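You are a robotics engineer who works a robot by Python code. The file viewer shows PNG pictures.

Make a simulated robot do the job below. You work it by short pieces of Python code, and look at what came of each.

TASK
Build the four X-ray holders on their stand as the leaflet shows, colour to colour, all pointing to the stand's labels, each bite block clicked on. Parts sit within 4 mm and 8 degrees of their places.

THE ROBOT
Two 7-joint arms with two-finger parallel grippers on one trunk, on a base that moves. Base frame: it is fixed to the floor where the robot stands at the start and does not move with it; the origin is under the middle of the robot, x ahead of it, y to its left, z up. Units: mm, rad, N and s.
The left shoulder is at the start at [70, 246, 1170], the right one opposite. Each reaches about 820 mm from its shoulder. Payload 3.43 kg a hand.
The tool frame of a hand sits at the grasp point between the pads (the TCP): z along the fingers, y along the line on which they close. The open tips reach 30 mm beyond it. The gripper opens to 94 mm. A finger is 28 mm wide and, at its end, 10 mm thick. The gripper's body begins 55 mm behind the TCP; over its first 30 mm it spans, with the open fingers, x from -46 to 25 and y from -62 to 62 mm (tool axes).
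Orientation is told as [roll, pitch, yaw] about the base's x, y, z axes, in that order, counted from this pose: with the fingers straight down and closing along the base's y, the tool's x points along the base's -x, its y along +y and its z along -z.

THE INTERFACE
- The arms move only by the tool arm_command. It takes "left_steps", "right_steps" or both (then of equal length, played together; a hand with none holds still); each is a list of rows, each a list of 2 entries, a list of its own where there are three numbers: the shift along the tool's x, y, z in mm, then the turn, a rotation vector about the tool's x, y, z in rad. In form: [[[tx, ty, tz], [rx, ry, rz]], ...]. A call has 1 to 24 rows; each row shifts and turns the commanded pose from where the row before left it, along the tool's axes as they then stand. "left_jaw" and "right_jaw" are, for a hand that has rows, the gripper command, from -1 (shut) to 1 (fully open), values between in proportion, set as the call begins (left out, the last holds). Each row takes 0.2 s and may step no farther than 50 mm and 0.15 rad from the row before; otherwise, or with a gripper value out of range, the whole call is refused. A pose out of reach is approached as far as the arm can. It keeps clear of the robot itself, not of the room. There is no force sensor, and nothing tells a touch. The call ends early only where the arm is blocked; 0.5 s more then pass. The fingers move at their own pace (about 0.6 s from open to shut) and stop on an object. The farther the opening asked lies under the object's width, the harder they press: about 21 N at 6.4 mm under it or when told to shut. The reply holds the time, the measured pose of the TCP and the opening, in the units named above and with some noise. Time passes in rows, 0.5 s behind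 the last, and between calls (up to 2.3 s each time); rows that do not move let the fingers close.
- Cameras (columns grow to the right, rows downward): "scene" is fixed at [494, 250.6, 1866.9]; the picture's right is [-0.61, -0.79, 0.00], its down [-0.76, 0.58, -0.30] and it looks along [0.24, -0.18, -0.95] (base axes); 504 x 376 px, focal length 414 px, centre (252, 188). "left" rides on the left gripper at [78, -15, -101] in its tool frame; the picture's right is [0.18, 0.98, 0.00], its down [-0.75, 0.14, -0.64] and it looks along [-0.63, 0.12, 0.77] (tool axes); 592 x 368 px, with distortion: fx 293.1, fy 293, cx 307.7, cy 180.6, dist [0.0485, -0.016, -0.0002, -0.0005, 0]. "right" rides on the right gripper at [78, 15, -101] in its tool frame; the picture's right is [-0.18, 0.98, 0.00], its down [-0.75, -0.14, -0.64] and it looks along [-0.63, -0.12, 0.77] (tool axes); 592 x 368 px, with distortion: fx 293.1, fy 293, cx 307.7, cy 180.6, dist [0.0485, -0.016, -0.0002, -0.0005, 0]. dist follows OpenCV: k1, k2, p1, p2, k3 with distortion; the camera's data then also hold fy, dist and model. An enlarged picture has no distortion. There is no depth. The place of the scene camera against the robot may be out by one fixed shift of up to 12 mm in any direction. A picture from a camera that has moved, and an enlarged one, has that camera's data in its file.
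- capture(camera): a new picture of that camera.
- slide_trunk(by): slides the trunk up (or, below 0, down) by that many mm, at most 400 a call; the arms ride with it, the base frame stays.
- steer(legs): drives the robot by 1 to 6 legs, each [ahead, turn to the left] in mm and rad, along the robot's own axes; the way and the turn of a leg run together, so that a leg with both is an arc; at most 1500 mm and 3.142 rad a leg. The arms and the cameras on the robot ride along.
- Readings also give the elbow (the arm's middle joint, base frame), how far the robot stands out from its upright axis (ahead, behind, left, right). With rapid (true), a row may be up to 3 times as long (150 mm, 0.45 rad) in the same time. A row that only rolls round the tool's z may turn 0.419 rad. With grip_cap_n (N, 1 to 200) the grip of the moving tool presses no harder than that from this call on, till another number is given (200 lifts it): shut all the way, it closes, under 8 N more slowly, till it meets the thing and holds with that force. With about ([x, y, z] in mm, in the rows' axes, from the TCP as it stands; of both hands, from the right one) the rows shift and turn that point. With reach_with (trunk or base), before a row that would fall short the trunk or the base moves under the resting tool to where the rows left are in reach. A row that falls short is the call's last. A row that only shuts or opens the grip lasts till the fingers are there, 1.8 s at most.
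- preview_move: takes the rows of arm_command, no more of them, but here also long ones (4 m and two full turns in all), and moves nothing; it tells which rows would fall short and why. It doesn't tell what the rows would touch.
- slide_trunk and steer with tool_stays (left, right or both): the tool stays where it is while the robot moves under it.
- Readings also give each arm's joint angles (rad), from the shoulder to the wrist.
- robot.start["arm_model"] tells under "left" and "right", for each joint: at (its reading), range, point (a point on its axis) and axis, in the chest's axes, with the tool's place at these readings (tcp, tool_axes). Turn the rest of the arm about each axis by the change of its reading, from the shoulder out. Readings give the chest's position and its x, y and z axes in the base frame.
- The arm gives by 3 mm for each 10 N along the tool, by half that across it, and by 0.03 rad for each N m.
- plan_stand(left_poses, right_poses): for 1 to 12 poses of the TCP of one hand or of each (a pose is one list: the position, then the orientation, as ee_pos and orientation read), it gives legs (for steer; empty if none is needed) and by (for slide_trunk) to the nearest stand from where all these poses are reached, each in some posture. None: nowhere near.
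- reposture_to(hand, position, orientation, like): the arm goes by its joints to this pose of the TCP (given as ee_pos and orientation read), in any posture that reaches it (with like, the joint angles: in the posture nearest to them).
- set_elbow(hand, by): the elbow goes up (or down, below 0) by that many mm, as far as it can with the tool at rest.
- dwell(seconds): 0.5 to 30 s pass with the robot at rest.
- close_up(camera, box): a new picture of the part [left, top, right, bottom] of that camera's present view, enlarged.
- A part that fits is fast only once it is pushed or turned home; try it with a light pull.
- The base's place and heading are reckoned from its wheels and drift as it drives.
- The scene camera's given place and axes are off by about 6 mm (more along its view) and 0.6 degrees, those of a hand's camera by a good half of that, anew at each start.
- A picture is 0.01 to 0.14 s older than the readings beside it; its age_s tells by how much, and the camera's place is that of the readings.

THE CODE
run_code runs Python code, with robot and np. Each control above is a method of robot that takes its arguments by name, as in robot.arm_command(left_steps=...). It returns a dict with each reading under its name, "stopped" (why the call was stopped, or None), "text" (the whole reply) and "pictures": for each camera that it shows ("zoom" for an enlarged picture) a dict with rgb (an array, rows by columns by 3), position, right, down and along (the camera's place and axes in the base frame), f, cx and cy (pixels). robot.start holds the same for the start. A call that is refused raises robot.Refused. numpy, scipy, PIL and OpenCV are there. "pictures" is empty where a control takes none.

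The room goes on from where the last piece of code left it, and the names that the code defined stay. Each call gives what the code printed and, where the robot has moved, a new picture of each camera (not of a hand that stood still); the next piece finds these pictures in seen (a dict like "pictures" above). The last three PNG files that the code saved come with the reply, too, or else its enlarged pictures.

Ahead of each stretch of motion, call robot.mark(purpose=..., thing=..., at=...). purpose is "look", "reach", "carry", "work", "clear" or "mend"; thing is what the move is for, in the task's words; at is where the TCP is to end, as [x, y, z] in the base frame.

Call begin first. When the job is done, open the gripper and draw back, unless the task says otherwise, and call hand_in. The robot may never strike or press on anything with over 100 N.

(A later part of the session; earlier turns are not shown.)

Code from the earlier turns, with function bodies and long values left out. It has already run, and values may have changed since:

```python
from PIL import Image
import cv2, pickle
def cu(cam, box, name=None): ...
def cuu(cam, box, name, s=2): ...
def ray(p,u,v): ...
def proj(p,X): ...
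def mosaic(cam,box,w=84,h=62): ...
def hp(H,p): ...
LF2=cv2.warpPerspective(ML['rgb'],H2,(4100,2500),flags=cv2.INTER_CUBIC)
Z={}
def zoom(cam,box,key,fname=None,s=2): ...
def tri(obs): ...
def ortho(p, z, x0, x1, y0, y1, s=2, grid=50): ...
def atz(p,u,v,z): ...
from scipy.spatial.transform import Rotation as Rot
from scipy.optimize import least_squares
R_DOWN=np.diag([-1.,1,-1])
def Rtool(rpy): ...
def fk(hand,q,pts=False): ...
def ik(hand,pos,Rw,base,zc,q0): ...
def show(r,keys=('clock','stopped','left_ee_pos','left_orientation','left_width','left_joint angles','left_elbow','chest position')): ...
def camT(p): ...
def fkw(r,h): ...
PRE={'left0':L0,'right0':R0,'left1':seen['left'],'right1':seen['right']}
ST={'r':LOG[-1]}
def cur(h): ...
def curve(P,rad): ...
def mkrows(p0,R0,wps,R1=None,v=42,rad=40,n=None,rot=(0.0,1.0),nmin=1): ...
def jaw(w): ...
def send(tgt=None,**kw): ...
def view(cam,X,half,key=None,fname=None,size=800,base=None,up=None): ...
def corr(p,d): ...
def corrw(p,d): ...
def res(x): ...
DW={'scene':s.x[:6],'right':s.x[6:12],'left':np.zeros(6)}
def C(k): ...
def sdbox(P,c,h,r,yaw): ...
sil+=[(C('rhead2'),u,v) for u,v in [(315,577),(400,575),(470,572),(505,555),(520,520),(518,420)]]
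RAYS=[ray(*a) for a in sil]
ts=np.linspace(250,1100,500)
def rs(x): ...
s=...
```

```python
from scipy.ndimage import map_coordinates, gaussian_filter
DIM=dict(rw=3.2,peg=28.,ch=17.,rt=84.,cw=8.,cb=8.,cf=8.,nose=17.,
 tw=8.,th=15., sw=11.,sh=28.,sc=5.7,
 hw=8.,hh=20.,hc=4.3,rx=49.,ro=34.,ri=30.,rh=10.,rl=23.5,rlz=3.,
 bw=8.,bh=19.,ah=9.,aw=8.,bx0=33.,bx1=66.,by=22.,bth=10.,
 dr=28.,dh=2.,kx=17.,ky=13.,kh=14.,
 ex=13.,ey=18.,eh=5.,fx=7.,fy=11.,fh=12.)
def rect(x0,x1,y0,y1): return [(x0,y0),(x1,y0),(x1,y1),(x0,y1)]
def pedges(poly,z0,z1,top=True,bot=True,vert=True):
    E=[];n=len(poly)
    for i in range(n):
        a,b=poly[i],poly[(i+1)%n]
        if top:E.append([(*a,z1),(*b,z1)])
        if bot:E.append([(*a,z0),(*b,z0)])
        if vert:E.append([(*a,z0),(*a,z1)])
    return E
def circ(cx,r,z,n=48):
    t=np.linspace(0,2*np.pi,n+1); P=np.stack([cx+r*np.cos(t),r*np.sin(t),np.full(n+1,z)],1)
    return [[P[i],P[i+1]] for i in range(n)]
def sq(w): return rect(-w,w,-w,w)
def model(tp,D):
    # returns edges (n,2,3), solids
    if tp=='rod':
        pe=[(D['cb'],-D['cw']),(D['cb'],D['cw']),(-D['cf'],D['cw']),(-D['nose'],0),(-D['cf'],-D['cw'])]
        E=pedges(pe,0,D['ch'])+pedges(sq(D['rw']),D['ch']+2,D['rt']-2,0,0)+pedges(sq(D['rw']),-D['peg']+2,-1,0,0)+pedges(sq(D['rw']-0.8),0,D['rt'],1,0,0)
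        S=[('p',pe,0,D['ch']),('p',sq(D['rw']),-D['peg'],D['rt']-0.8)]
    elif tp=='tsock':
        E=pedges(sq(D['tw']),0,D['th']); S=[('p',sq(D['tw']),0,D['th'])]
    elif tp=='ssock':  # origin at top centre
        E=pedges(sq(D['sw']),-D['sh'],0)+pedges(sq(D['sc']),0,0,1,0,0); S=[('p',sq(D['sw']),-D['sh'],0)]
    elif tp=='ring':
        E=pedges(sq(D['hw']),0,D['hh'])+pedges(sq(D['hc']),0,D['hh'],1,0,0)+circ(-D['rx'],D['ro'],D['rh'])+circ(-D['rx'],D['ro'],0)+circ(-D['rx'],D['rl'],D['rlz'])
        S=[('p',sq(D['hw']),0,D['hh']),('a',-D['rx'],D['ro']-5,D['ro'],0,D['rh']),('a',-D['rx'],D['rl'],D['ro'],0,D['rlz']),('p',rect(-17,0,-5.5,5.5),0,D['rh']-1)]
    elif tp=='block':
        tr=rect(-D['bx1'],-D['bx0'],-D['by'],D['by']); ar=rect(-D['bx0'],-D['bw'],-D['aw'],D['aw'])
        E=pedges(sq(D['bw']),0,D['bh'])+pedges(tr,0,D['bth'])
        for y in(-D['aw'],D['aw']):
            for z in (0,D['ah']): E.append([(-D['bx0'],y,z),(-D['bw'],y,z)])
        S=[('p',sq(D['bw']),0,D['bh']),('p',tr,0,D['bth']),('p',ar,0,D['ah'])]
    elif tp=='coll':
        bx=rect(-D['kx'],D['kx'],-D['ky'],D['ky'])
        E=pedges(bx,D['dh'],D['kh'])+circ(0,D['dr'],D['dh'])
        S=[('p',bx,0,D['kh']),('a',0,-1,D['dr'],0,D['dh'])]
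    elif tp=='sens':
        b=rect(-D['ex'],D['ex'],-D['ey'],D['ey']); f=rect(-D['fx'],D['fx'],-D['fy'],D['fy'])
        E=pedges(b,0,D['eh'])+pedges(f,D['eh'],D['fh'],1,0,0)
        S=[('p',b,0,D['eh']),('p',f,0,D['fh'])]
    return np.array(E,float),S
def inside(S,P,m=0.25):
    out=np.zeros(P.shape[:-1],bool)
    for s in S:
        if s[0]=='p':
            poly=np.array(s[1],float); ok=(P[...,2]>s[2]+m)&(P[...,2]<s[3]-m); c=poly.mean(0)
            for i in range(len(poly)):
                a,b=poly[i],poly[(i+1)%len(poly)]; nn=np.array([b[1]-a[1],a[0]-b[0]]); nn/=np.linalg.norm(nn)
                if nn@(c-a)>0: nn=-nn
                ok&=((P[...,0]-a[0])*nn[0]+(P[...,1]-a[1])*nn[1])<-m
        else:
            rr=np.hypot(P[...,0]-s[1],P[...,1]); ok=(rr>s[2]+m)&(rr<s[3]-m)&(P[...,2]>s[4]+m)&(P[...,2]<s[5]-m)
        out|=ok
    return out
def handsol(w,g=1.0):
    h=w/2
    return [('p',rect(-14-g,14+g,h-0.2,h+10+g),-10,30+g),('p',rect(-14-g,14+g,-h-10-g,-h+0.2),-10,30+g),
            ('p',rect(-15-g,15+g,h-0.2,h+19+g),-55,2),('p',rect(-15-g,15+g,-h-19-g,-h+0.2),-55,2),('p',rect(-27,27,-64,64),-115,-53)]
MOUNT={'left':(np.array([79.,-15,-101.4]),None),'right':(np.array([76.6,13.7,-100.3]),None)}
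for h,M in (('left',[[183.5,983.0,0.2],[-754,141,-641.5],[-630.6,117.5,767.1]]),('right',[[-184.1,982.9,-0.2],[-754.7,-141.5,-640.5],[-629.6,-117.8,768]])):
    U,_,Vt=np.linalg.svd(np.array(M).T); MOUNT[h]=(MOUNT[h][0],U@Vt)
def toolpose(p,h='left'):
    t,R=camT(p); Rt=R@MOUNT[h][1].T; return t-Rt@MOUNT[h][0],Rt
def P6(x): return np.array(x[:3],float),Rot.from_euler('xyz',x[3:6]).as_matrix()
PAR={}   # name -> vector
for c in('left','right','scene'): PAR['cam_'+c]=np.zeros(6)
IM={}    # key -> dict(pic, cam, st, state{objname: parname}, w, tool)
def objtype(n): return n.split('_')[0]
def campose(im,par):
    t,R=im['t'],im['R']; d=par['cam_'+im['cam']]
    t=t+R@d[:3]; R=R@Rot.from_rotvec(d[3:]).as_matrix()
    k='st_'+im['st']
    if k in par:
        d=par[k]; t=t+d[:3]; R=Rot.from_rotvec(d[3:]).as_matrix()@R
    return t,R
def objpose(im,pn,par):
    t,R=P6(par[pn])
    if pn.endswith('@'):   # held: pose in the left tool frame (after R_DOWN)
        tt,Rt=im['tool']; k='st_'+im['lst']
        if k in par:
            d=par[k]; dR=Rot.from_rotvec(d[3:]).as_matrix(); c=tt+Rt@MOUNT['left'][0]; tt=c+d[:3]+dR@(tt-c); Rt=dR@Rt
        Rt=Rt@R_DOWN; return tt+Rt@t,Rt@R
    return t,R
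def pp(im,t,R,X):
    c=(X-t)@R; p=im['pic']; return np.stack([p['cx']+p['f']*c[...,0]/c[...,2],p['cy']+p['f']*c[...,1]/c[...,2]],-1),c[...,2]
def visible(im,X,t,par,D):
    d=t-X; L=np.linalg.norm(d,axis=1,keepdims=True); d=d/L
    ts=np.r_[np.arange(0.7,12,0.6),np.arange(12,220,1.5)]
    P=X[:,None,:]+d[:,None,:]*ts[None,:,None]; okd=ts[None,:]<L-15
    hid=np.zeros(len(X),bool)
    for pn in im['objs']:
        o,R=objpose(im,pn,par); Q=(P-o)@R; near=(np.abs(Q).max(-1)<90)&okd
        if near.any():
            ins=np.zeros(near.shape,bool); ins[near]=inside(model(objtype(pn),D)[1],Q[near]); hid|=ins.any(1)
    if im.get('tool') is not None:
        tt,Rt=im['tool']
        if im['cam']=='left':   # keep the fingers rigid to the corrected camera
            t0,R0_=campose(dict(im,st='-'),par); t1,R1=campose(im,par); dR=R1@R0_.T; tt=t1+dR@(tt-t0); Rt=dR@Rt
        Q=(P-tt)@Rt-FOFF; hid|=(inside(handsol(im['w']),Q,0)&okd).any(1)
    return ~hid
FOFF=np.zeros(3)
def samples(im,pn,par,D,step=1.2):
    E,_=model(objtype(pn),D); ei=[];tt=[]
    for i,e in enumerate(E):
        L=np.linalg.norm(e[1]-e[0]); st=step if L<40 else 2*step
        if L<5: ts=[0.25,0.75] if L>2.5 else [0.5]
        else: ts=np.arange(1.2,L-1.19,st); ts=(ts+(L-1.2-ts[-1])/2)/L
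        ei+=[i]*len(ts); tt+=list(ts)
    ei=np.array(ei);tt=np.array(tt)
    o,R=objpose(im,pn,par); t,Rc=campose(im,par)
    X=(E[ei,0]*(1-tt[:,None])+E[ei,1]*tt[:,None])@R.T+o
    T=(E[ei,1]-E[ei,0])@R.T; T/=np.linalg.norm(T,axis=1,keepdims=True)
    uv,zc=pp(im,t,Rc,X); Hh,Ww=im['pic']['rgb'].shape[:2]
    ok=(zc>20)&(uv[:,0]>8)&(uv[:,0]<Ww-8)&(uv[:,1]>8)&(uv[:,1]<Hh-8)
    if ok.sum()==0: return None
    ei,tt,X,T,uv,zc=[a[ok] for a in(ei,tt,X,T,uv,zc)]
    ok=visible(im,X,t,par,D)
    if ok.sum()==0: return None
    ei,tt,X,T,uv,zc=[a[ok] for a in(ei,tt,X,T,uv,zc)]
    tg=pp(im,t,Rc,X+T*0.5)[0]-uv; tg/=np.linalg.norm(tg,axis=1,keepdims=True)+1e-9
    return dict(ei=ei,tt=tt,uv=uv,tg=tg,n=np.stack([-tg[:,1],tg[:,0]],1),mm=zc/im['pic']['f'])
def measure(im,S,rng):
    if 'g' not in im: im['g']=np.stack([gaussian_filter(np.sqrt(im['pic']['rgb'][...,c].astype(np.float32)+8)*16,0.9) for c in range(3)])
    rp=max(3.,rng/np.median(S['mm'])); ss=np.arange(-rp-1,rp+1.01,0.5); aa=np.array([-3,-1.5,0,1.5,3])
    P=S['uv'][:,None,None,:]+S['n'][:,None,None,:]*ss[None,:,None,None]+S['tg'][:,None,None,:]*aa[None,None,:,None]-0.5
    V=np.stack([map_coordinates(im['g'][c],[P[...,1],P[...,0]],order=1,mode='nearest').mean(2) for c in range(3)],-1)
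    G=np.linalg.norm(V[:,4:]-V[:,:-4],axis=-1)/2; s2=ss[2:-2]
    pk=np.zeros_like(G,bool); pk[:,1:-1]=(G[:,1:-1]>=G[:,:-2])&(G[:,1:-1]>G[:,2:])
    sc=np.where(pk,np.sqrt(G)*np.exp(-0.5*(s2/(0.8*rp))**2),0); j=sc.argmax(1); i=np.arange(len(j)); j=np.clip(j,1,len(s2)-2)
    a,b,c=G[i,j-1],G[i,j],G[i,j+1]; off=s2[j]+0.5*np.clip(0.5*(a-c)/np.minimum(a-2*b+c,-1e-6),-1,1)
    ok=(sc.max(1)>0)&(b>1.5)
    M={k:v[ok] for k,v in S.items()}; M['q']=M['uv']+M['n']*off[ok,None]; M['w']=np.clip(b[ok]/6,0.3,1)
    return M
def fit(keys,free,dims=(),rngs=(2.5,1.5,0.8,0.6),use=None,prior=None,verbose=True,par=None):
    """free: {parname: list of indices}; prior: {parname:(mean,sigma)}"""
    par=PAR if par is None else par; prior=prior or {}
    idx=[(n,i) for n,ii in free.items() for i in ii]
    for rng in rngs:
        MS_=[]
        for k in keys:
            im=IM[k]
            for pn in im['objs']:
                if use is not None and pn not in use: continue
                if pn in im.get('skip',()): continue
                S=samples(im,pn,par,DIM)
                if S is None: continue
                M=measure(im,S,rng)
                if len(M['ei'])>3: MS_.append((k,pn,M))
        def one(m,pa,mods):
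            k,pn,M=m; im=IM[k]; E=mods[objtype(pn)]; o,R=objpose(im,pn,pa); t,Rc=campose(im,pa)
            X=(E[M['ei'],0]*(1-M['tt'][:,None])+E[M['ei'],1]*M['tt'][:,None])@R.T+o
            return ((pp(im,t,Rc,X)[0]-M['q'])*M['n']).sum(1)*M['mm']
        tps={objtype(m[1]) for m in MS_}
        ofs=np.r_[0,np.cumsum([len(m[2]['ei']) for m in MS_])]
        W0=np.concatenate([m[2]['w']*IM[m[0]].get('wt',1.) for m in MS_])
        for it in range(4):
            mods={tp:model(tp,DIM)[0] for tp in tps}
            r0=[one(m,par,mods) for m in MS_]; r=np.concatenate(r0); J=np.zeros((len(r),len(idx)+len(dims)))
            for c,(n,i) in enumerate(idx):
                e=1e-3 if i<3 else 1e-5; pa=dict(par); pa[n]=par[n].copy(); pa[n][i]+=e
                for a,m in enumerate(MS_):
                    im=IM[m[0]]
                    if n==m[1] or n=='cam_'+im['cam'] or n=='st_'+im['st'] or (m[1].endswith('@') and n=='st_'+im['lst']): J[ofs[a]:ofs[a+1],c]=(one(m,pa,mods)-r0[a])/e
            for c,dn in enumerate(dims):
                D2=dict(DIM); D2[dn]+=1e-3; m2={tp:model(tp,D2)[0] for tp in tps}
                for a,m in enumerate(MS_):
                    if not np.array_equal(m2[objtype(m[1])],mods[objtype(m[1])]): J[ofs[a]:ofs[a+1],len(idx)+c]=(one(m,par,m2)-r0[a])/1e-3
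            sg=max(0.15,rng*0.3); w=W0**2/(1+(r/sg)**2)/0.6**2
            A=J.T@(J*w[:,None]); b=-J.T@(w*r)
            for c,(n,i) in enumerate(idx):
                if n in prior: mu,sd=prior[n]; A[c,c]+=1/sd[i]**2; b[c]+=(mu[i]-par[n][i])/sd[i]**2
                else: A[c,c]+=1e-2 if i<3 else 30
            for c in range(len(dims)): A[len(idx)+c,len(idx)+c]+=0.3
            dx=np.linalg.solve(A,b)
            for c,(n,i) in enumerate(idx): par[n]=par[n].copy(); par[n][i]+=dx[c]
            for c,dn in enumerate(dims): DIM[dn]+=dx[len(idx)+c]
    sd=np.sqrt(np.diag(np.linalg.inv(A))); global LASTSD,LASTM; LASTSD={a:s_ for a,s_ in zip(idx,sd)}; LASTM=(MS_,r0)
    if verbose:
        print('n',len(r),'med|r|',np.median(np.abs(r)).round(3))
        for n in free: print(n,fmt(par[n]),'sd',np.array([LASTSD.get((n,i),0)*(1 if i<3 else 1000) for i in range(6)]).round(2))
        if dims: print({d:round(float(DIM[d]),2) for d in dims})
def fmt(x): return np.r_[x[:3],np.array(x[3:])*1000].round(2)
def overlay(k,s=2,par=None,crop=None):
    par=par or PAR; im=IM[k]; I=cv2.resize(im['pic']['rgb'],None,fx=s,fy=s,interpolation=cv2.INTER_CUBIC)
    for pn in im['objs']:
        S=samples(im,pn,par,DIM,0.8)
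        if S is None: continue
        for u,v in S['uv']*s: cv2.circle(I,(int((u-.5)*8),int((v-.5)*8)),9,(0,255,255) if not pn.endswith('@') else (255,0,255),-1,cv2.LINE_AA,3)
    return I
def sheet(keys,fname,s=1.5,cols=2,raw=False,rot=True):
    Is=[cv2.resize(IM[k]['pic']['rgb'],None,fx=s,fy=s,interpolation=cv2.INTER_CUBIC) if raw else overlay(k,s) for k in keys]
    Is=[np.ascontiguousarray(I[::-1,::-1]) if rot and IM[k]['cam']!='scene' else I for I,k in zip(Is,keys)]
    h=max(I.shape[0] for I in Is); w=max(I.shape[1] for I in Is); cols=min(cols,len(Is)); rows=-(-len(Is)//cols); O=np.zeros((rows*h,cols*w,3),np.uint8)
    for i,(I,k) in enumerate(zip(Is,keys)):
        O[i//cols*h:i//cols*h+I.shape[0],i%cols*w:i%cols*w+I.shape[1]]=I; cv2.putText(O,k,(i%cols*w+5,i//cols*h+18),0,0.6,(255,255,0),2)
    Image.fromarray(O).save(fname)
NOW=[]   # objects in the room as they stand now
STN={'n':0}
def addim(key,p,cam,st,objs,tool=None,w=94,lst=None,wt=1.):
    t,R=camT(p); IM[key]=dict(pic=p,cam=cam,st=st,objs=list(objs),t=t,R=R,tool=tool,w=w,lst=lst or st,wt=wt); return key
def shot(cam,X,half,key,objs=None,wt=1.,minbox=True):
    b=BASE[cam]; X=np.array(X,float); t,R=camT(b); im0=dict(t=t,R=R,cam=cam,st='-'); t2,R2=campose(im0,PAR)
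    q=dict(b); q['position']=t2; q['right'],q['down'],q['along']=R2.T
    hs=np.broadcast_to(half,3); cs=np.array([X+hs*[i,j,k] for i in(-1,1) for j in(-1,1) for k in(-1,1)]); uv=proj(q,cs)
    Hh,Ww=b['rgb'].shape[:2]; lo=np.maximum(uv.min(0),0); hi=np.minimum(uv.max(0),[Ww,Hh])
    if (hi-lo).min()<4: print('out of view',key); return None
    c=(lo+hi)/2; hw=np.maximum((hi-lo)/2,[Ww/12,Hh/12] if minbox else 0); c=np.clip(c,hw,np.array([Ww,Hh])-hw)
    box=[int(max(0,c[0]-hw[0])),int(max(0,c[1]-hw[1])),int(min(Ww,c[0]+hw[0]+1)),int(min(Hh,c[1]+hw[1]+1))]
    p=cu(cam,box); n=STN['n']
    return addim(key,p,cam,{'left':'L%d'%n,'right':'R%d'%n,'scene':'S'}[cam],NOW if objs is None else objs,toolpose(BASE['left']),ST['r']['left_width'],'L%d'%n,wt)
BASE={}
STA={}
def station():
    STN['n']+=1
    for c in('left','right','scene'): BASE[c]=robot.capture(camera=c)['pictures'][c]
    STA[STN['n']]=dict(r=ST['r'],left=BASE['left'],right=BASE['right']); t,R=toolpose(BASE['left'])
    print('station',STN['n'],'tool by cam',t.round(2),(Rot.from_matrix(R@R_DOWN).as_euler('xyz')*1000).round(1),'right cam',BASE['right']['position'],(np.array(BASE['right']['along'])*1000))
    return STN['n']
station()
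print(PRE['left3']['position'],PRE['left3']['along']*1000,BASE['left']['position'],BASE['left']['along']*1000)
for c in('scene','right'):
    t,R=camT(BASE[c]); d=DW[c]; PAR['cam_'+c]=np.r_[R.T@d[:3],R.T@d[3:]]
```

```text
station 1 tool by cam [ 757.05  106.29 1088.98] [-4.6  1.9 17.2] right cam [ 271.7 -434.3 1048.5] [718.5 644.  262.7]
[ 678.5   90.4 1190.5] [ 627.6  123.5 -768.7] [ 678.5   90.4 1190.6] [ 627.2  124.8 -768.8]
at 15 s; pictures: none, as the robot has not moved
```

```python
Cs=lambda k:C(k)
def mk(n,x,y,z,yaw,pitch=0): PAR[n]=np.array([x,y,z,0,pitch,yaw],float); 
for c,(x,y) in dict(R=(828.9,-195),B=(827.5,-120.9),G=(825.7,-46.5),Y=(823.7,27.7)).items():
    mk('rod_'+c,x+2,y,939,0.022,-0.025); mk('tsock_'+c,x+2.7,y,910.5,0.022)
for c,(x,y) in dict(Y=(786,-196.4),G=(784.5,-121.8),B=(782.8,-47.9),R=(781.2,26.8)).items(): mk('ring_'+c,x,y,910,0.022)
for c,(x,y,z) in dict(B=(705,366.2,928),Y=(695.1,286.2,927.2),R=(684.9,206.7,926.5),G=(674.6,127.3,925.7)).items(): mk('ssock_'+c,x,y,z,-0.126)
for c,(k,u,v) in dict(G=('s4',117,59),R=('s3',752,316),Y=('s5',70,278),B=('s5',333,68)).items():
    X=atz(C(k),u,v,929); mk('block_'+c,X[0],X[1],910,0.022)
for c,(k,u,v) in {'1':('s4',408,392),'2':('s4',688,161),'3':('s5',362,592),'4':('s5',626,375)}.items():
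    X=atz(C(k),u,v,922); mk('sens_'+c,X[0],X[1],910,0.022)
for c,(k,u,v) in {'1':('s4',581,610),'2':('s6',381,494),'3':('s6',650,266),'4':('s5',793,581)}.items():
    X=atz(C(k),u,v,912); mk('coll_'+c,X[0],X[1],910,0.022)
NOW[:]=[n for n in PAR if not n.startswith('cam')]
for n in NOW: print(n,fmt(PAR[n]))
def half(q):
    p=dict(q); p['rgb']=np.array(Image.fromarray(q['rgb']).resize((q['rgb'].shape[1]//2,q['rgb'].shape[0]//2),Image.LANCZOS)); p['f']/=2;p['cx']/=2;p['cy']/=2; return p
for k in ['s1','s2','s3','s4','s5','s6']: addim(k,half(Z[k]),'scene','S',NOW,wt=0.5)
K1=[shot('left',[826,-46,975],[12,12,50],'1a'),shot('left',[828,-121,940],[12,12,30],'1b'),shot('left',[765,27,920],[30,30,10],'1c'),shot('left',[765,-48,920],[30,30,10],'1d'),
    shot('left',[695,286,915],15,'1e'),shot('left',[826,28,935],[12,12,25],'1f')]
K1r=[shot('right',[827,-170,965],[20,30,58],'1ra',wt=.6),shot('right',[825,0,965],[20,30,58],'1rb',wt=.6),shot('right',[740,-160,920],[40,50,12],'1rc',wt=.6),shot('right',[700,-20,920],[40,50,12],'1rd',wt=.6),shot('right',[690,250,920],[20,100,12],'1re',wt=.5)]
K1s=[shot('scene',[700,326,920],[12,50,10],'1sa',wt=.5),shot('scene',[690,246,920],[12,50,10],'1sb',wt=.5)]
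sheet(K1,'a.png'); sheet(K1r,'b.png'); sheet(['s1','s3','s4','1sa'],'c.png')
```

```text
rod_R [ 830.9 -195.   939.     0.   -25.    22. ]
tsock_R [ 831.6 -195.   910.5    0.     0.    22. ]
rod_B [ 829.5 -120.9  939.     0.   -25.    22. ]
tsock_B [ 830.2 -120.9  910.5    0.     0.    22. ]
rod_G [827.7 -46.5 939.    0.  -25.   22. ]
tsock_G [828.4 -46.5 910.5   0.    0.   22. ]
rod_Y [825.7  27.7 939.    0.  -25.   22. ]
tsock_Y [826.4  27.7 910.5   0.    0.   22. ]
ring_Y [ 786.  -196.4  910.     0.     0.    22. ]
ring_G [ 784.5 -121.8  910.     0.     0.    22. ]
ring_B [782.8 -47.9 910.    0.    0.   22. ]
ring_R [781.2  26.8 910.    0.    0.   22. ]
ssock_B [ 705.   366.2  928.     0.     0.  -126. ]
ssock_Y [ 695.1  286.2  927.2    0.     0.  -126. ]
ssock_R [ 684.9  206.7  926.5    0.     0.  -126. ]
ssock_G [ 674.6  127.3  925.7    0.     0.  -126. ]
block_G [674.22  24.53 910.     0.     0.    22.  ]
block_R [675.67 -49.29 910.     0.     0.    22.  ]
block_Y [ 677.07 -124.09  910.      0.      0.     22.  ]
block_B [ 678.62 -198.3   910.      0.      0.     22.  ]
sens_1 [586.8   21.11 910.     0.     0.    22.  ]
sens_2 [588.28 -53.65 910.     0.     0.    22.  ]
sens_3 [ 590.06 -128.32  910.      0.      0.     22.  ]
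sens_4 [ 591.41 -202.76  910.      0.      0.     22.  ]
coll_1 [533.23  20.33 910.     0.     0.    22.  ]
coll_2 [534.89 -54.33 910.     0.     0.    22.  ]
coll_3 [ 536.54 -128.8   910.      0.      0.     22.  ]
coll_4 [ 538.16 -203.46  910.      0.      0.     22.  ]
at 15 s; pictures: a.png, b.png, c.png
```

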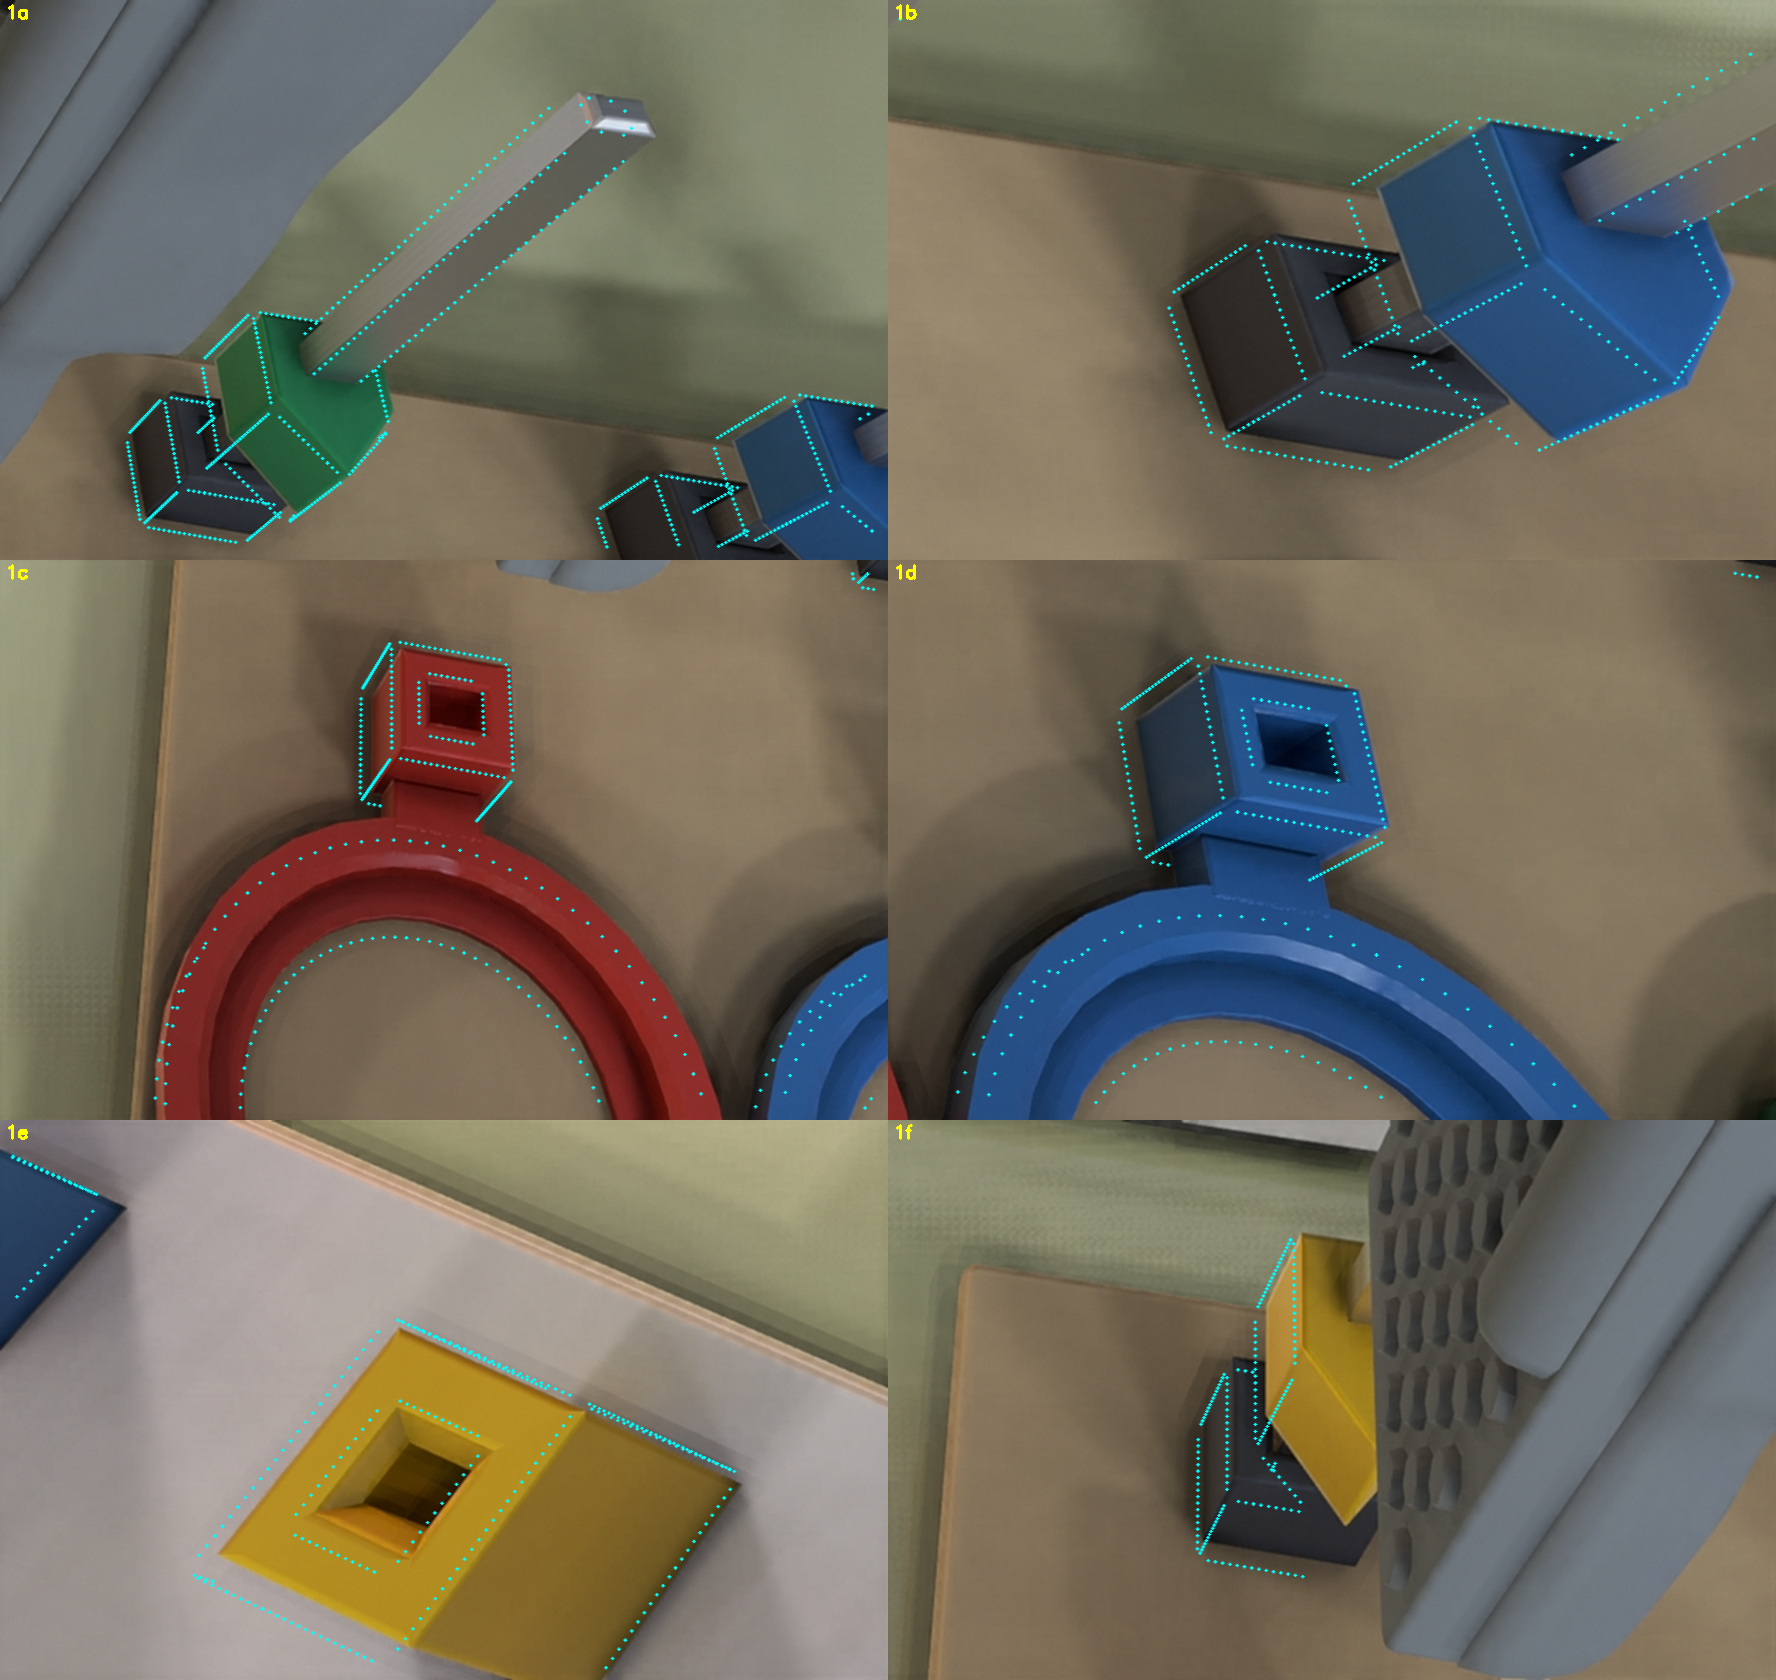

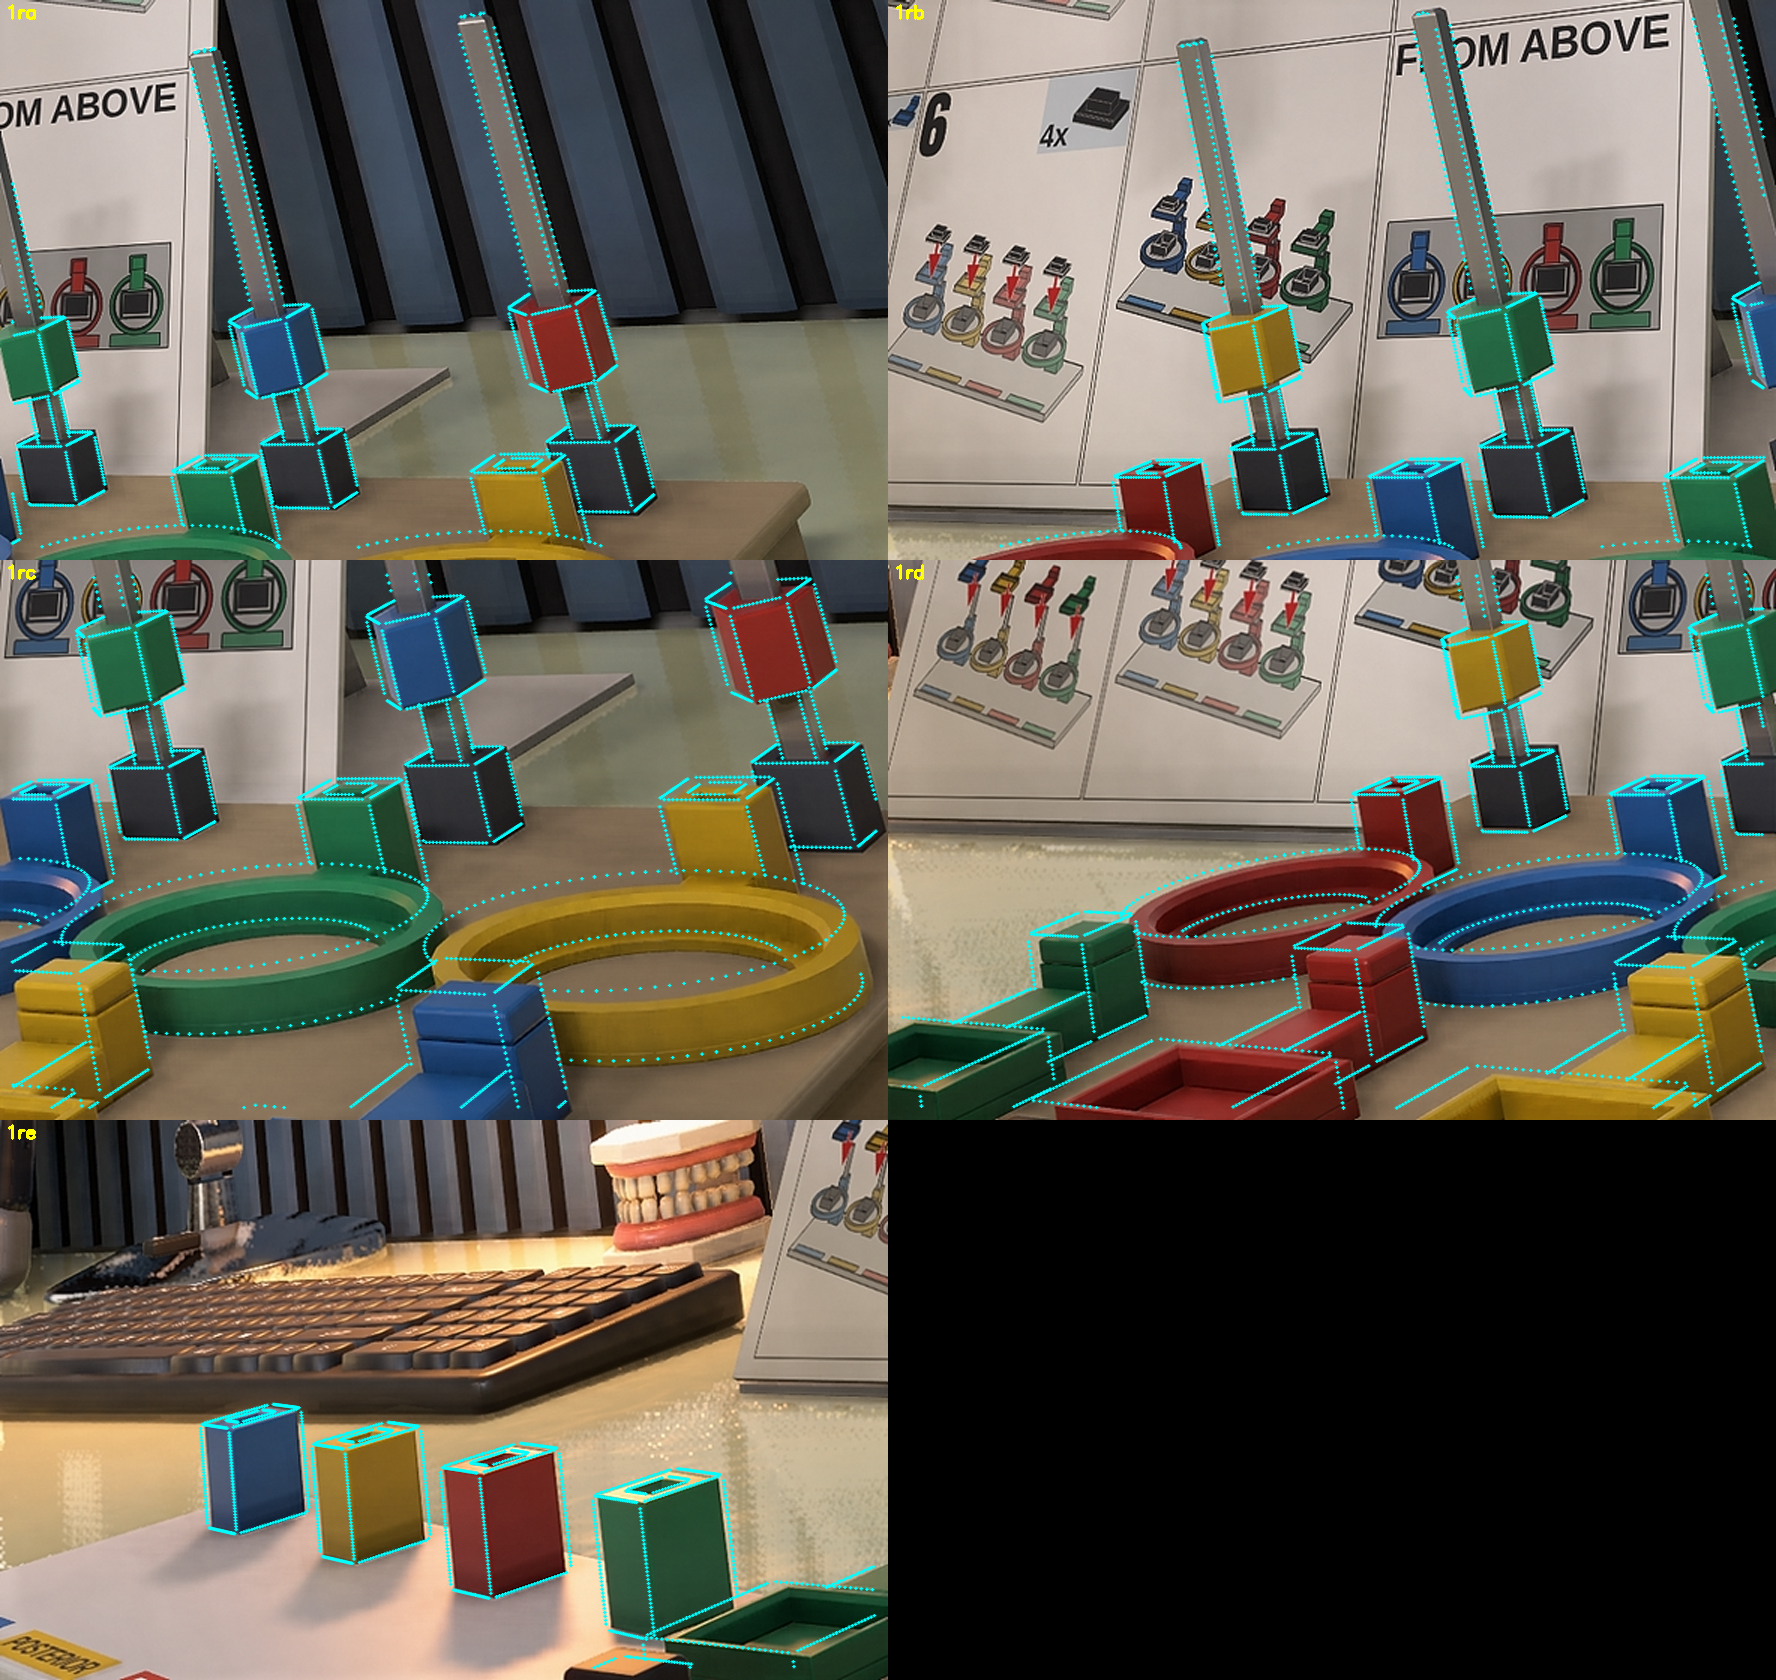

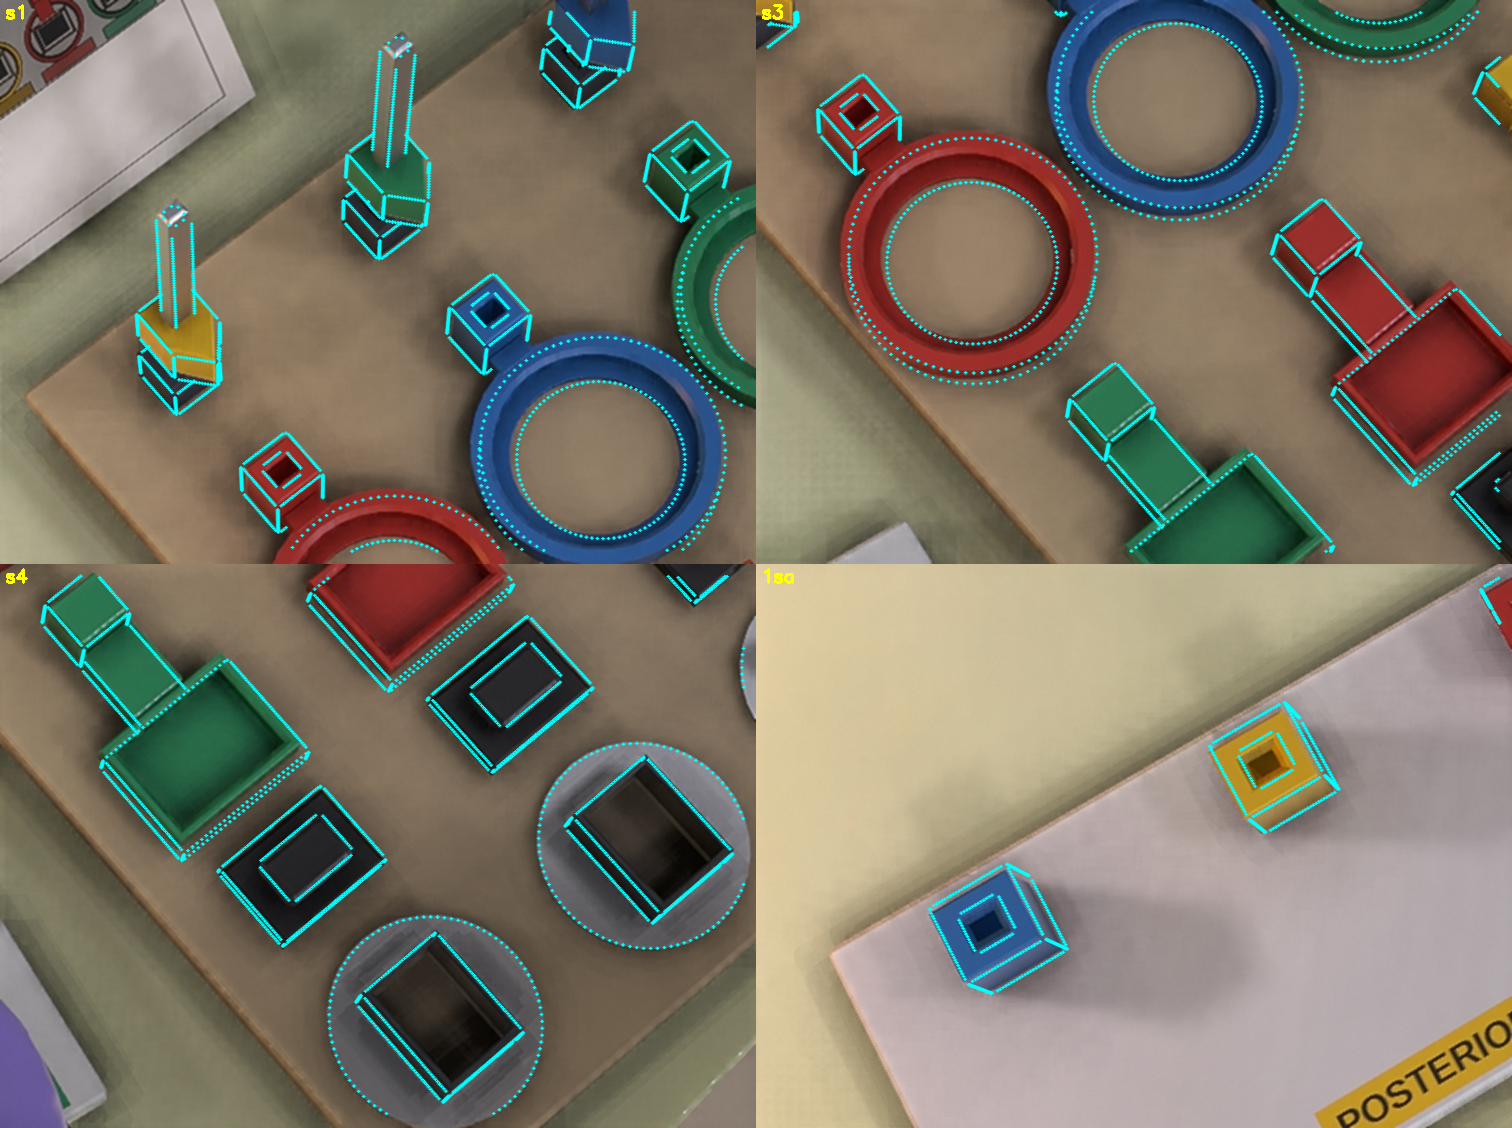

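```python
zoom('left',[140,70,240,210],'fL','a.png'); zoom('left',[370,110,470,250],'fR','b.png')
view('right',[757,106,1085],60,'r_f','c.png',size=900)
```

```text
at 15 s; pictures: a.png, b.png, c.png
```

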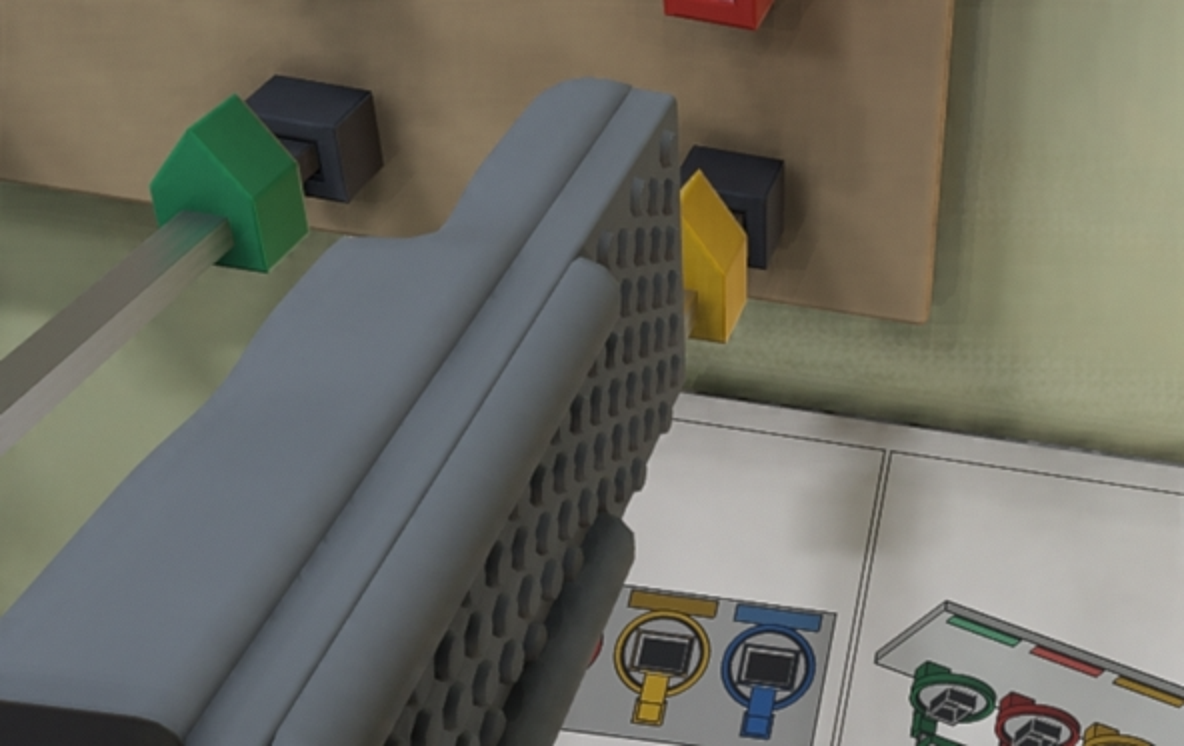

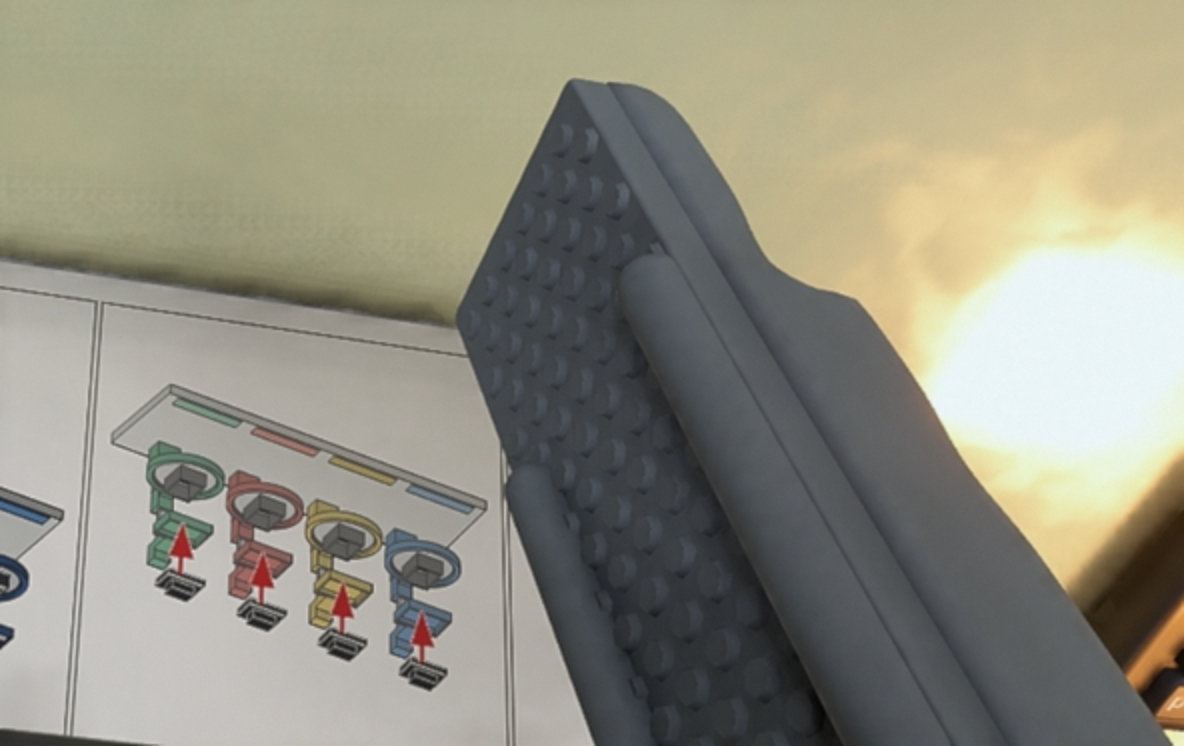

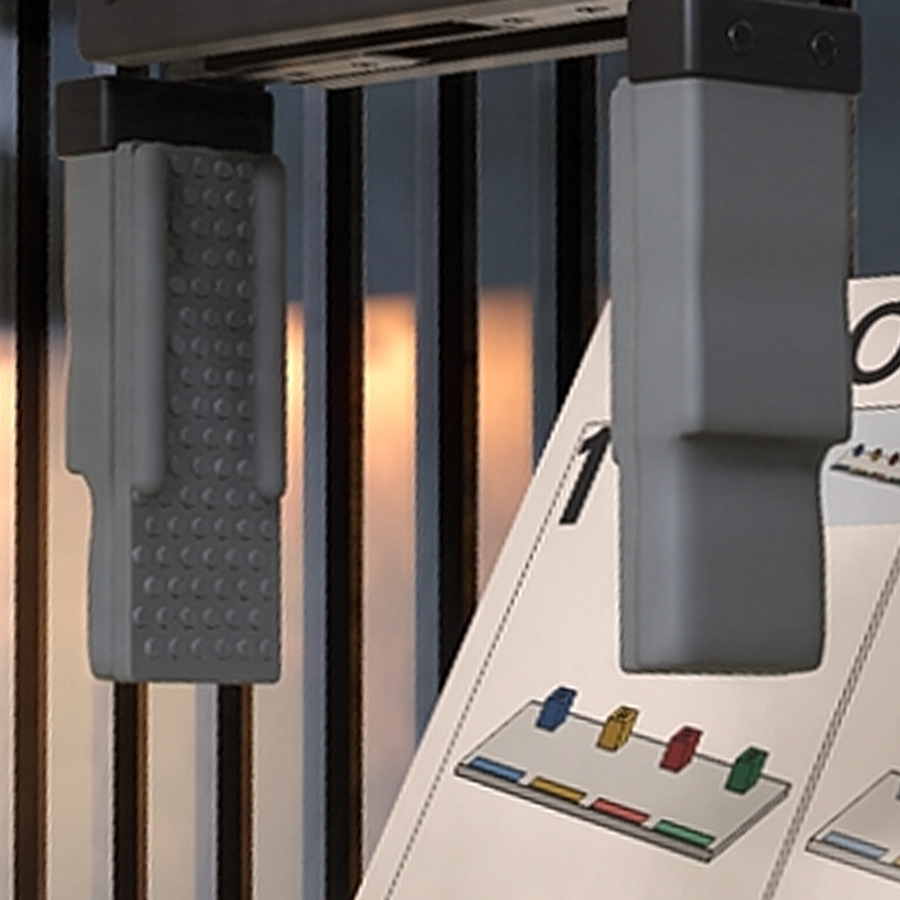

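```python
tt,Rt=toolpose(BASE['left'])
def rayt(k,u,v):
    o,d=ray(Z[k],u,v); return Rt.T@(o-tt),Rt.T@d
for hw_ in (47,48):
  out=[]
  for a,b in [((677,96),(572,77)),((686,390),(456,320))]:
    o,d1=rayt('fL',*a); _,d2=rayt('fR',*b)
    A=np.stack([-d1,d2],1); s_=np.linalg.lstsq(A,np.array([0,2*hw_,0.]),rcond=None)[0]
    out.append((o+d1*s_[0],o+d2*s_[1])); print(hw_,out[-1])
  print('mid',np.mean(out,axis=(0,1)))
# right camera: tips
for u,v in [(132,681),(280,684),(622,668)]:
    o,d=ray(C('r_f'),u,v); o=Rt.T@(o-tt); d=Rt.T@d
    for y in (47.5,-47.5): print((u,v),o+d*(y-o[1])/d[1])
```

```text
47 (array([ 21.93, -47.78,  19.3 ]), array([22.03, 46.22, 19.35]))
47 (array([ -5.81, -47.78,  19.01]), array([-5.15, 46.21, 19.47]))
mid [ 8.25 -0.78 19.28]
48 (array([ 20.71, -48.48,  21.87]), array([20.81, 47.52, 21.92]))
48 (array([ -7.61, -48.48,  21.57]), array([-6.94, 47.51, 22.04]))
mid [ 6.74 -0.48 21.85]
(132, 681) [20.53 47.5  20.52]
(132, 681) [ 98.69 -47.5   23.36]
(280, 684) [-6.29 47.5  20.55]
(280, 684) [ 76.28 -47.5   23.39]
(622, 668) [-73.56  47.5   17.23]
(622, 668) [ 20.07 -47.5   20.62]
at 15 s; pictures: none, as the robot has not moved
```

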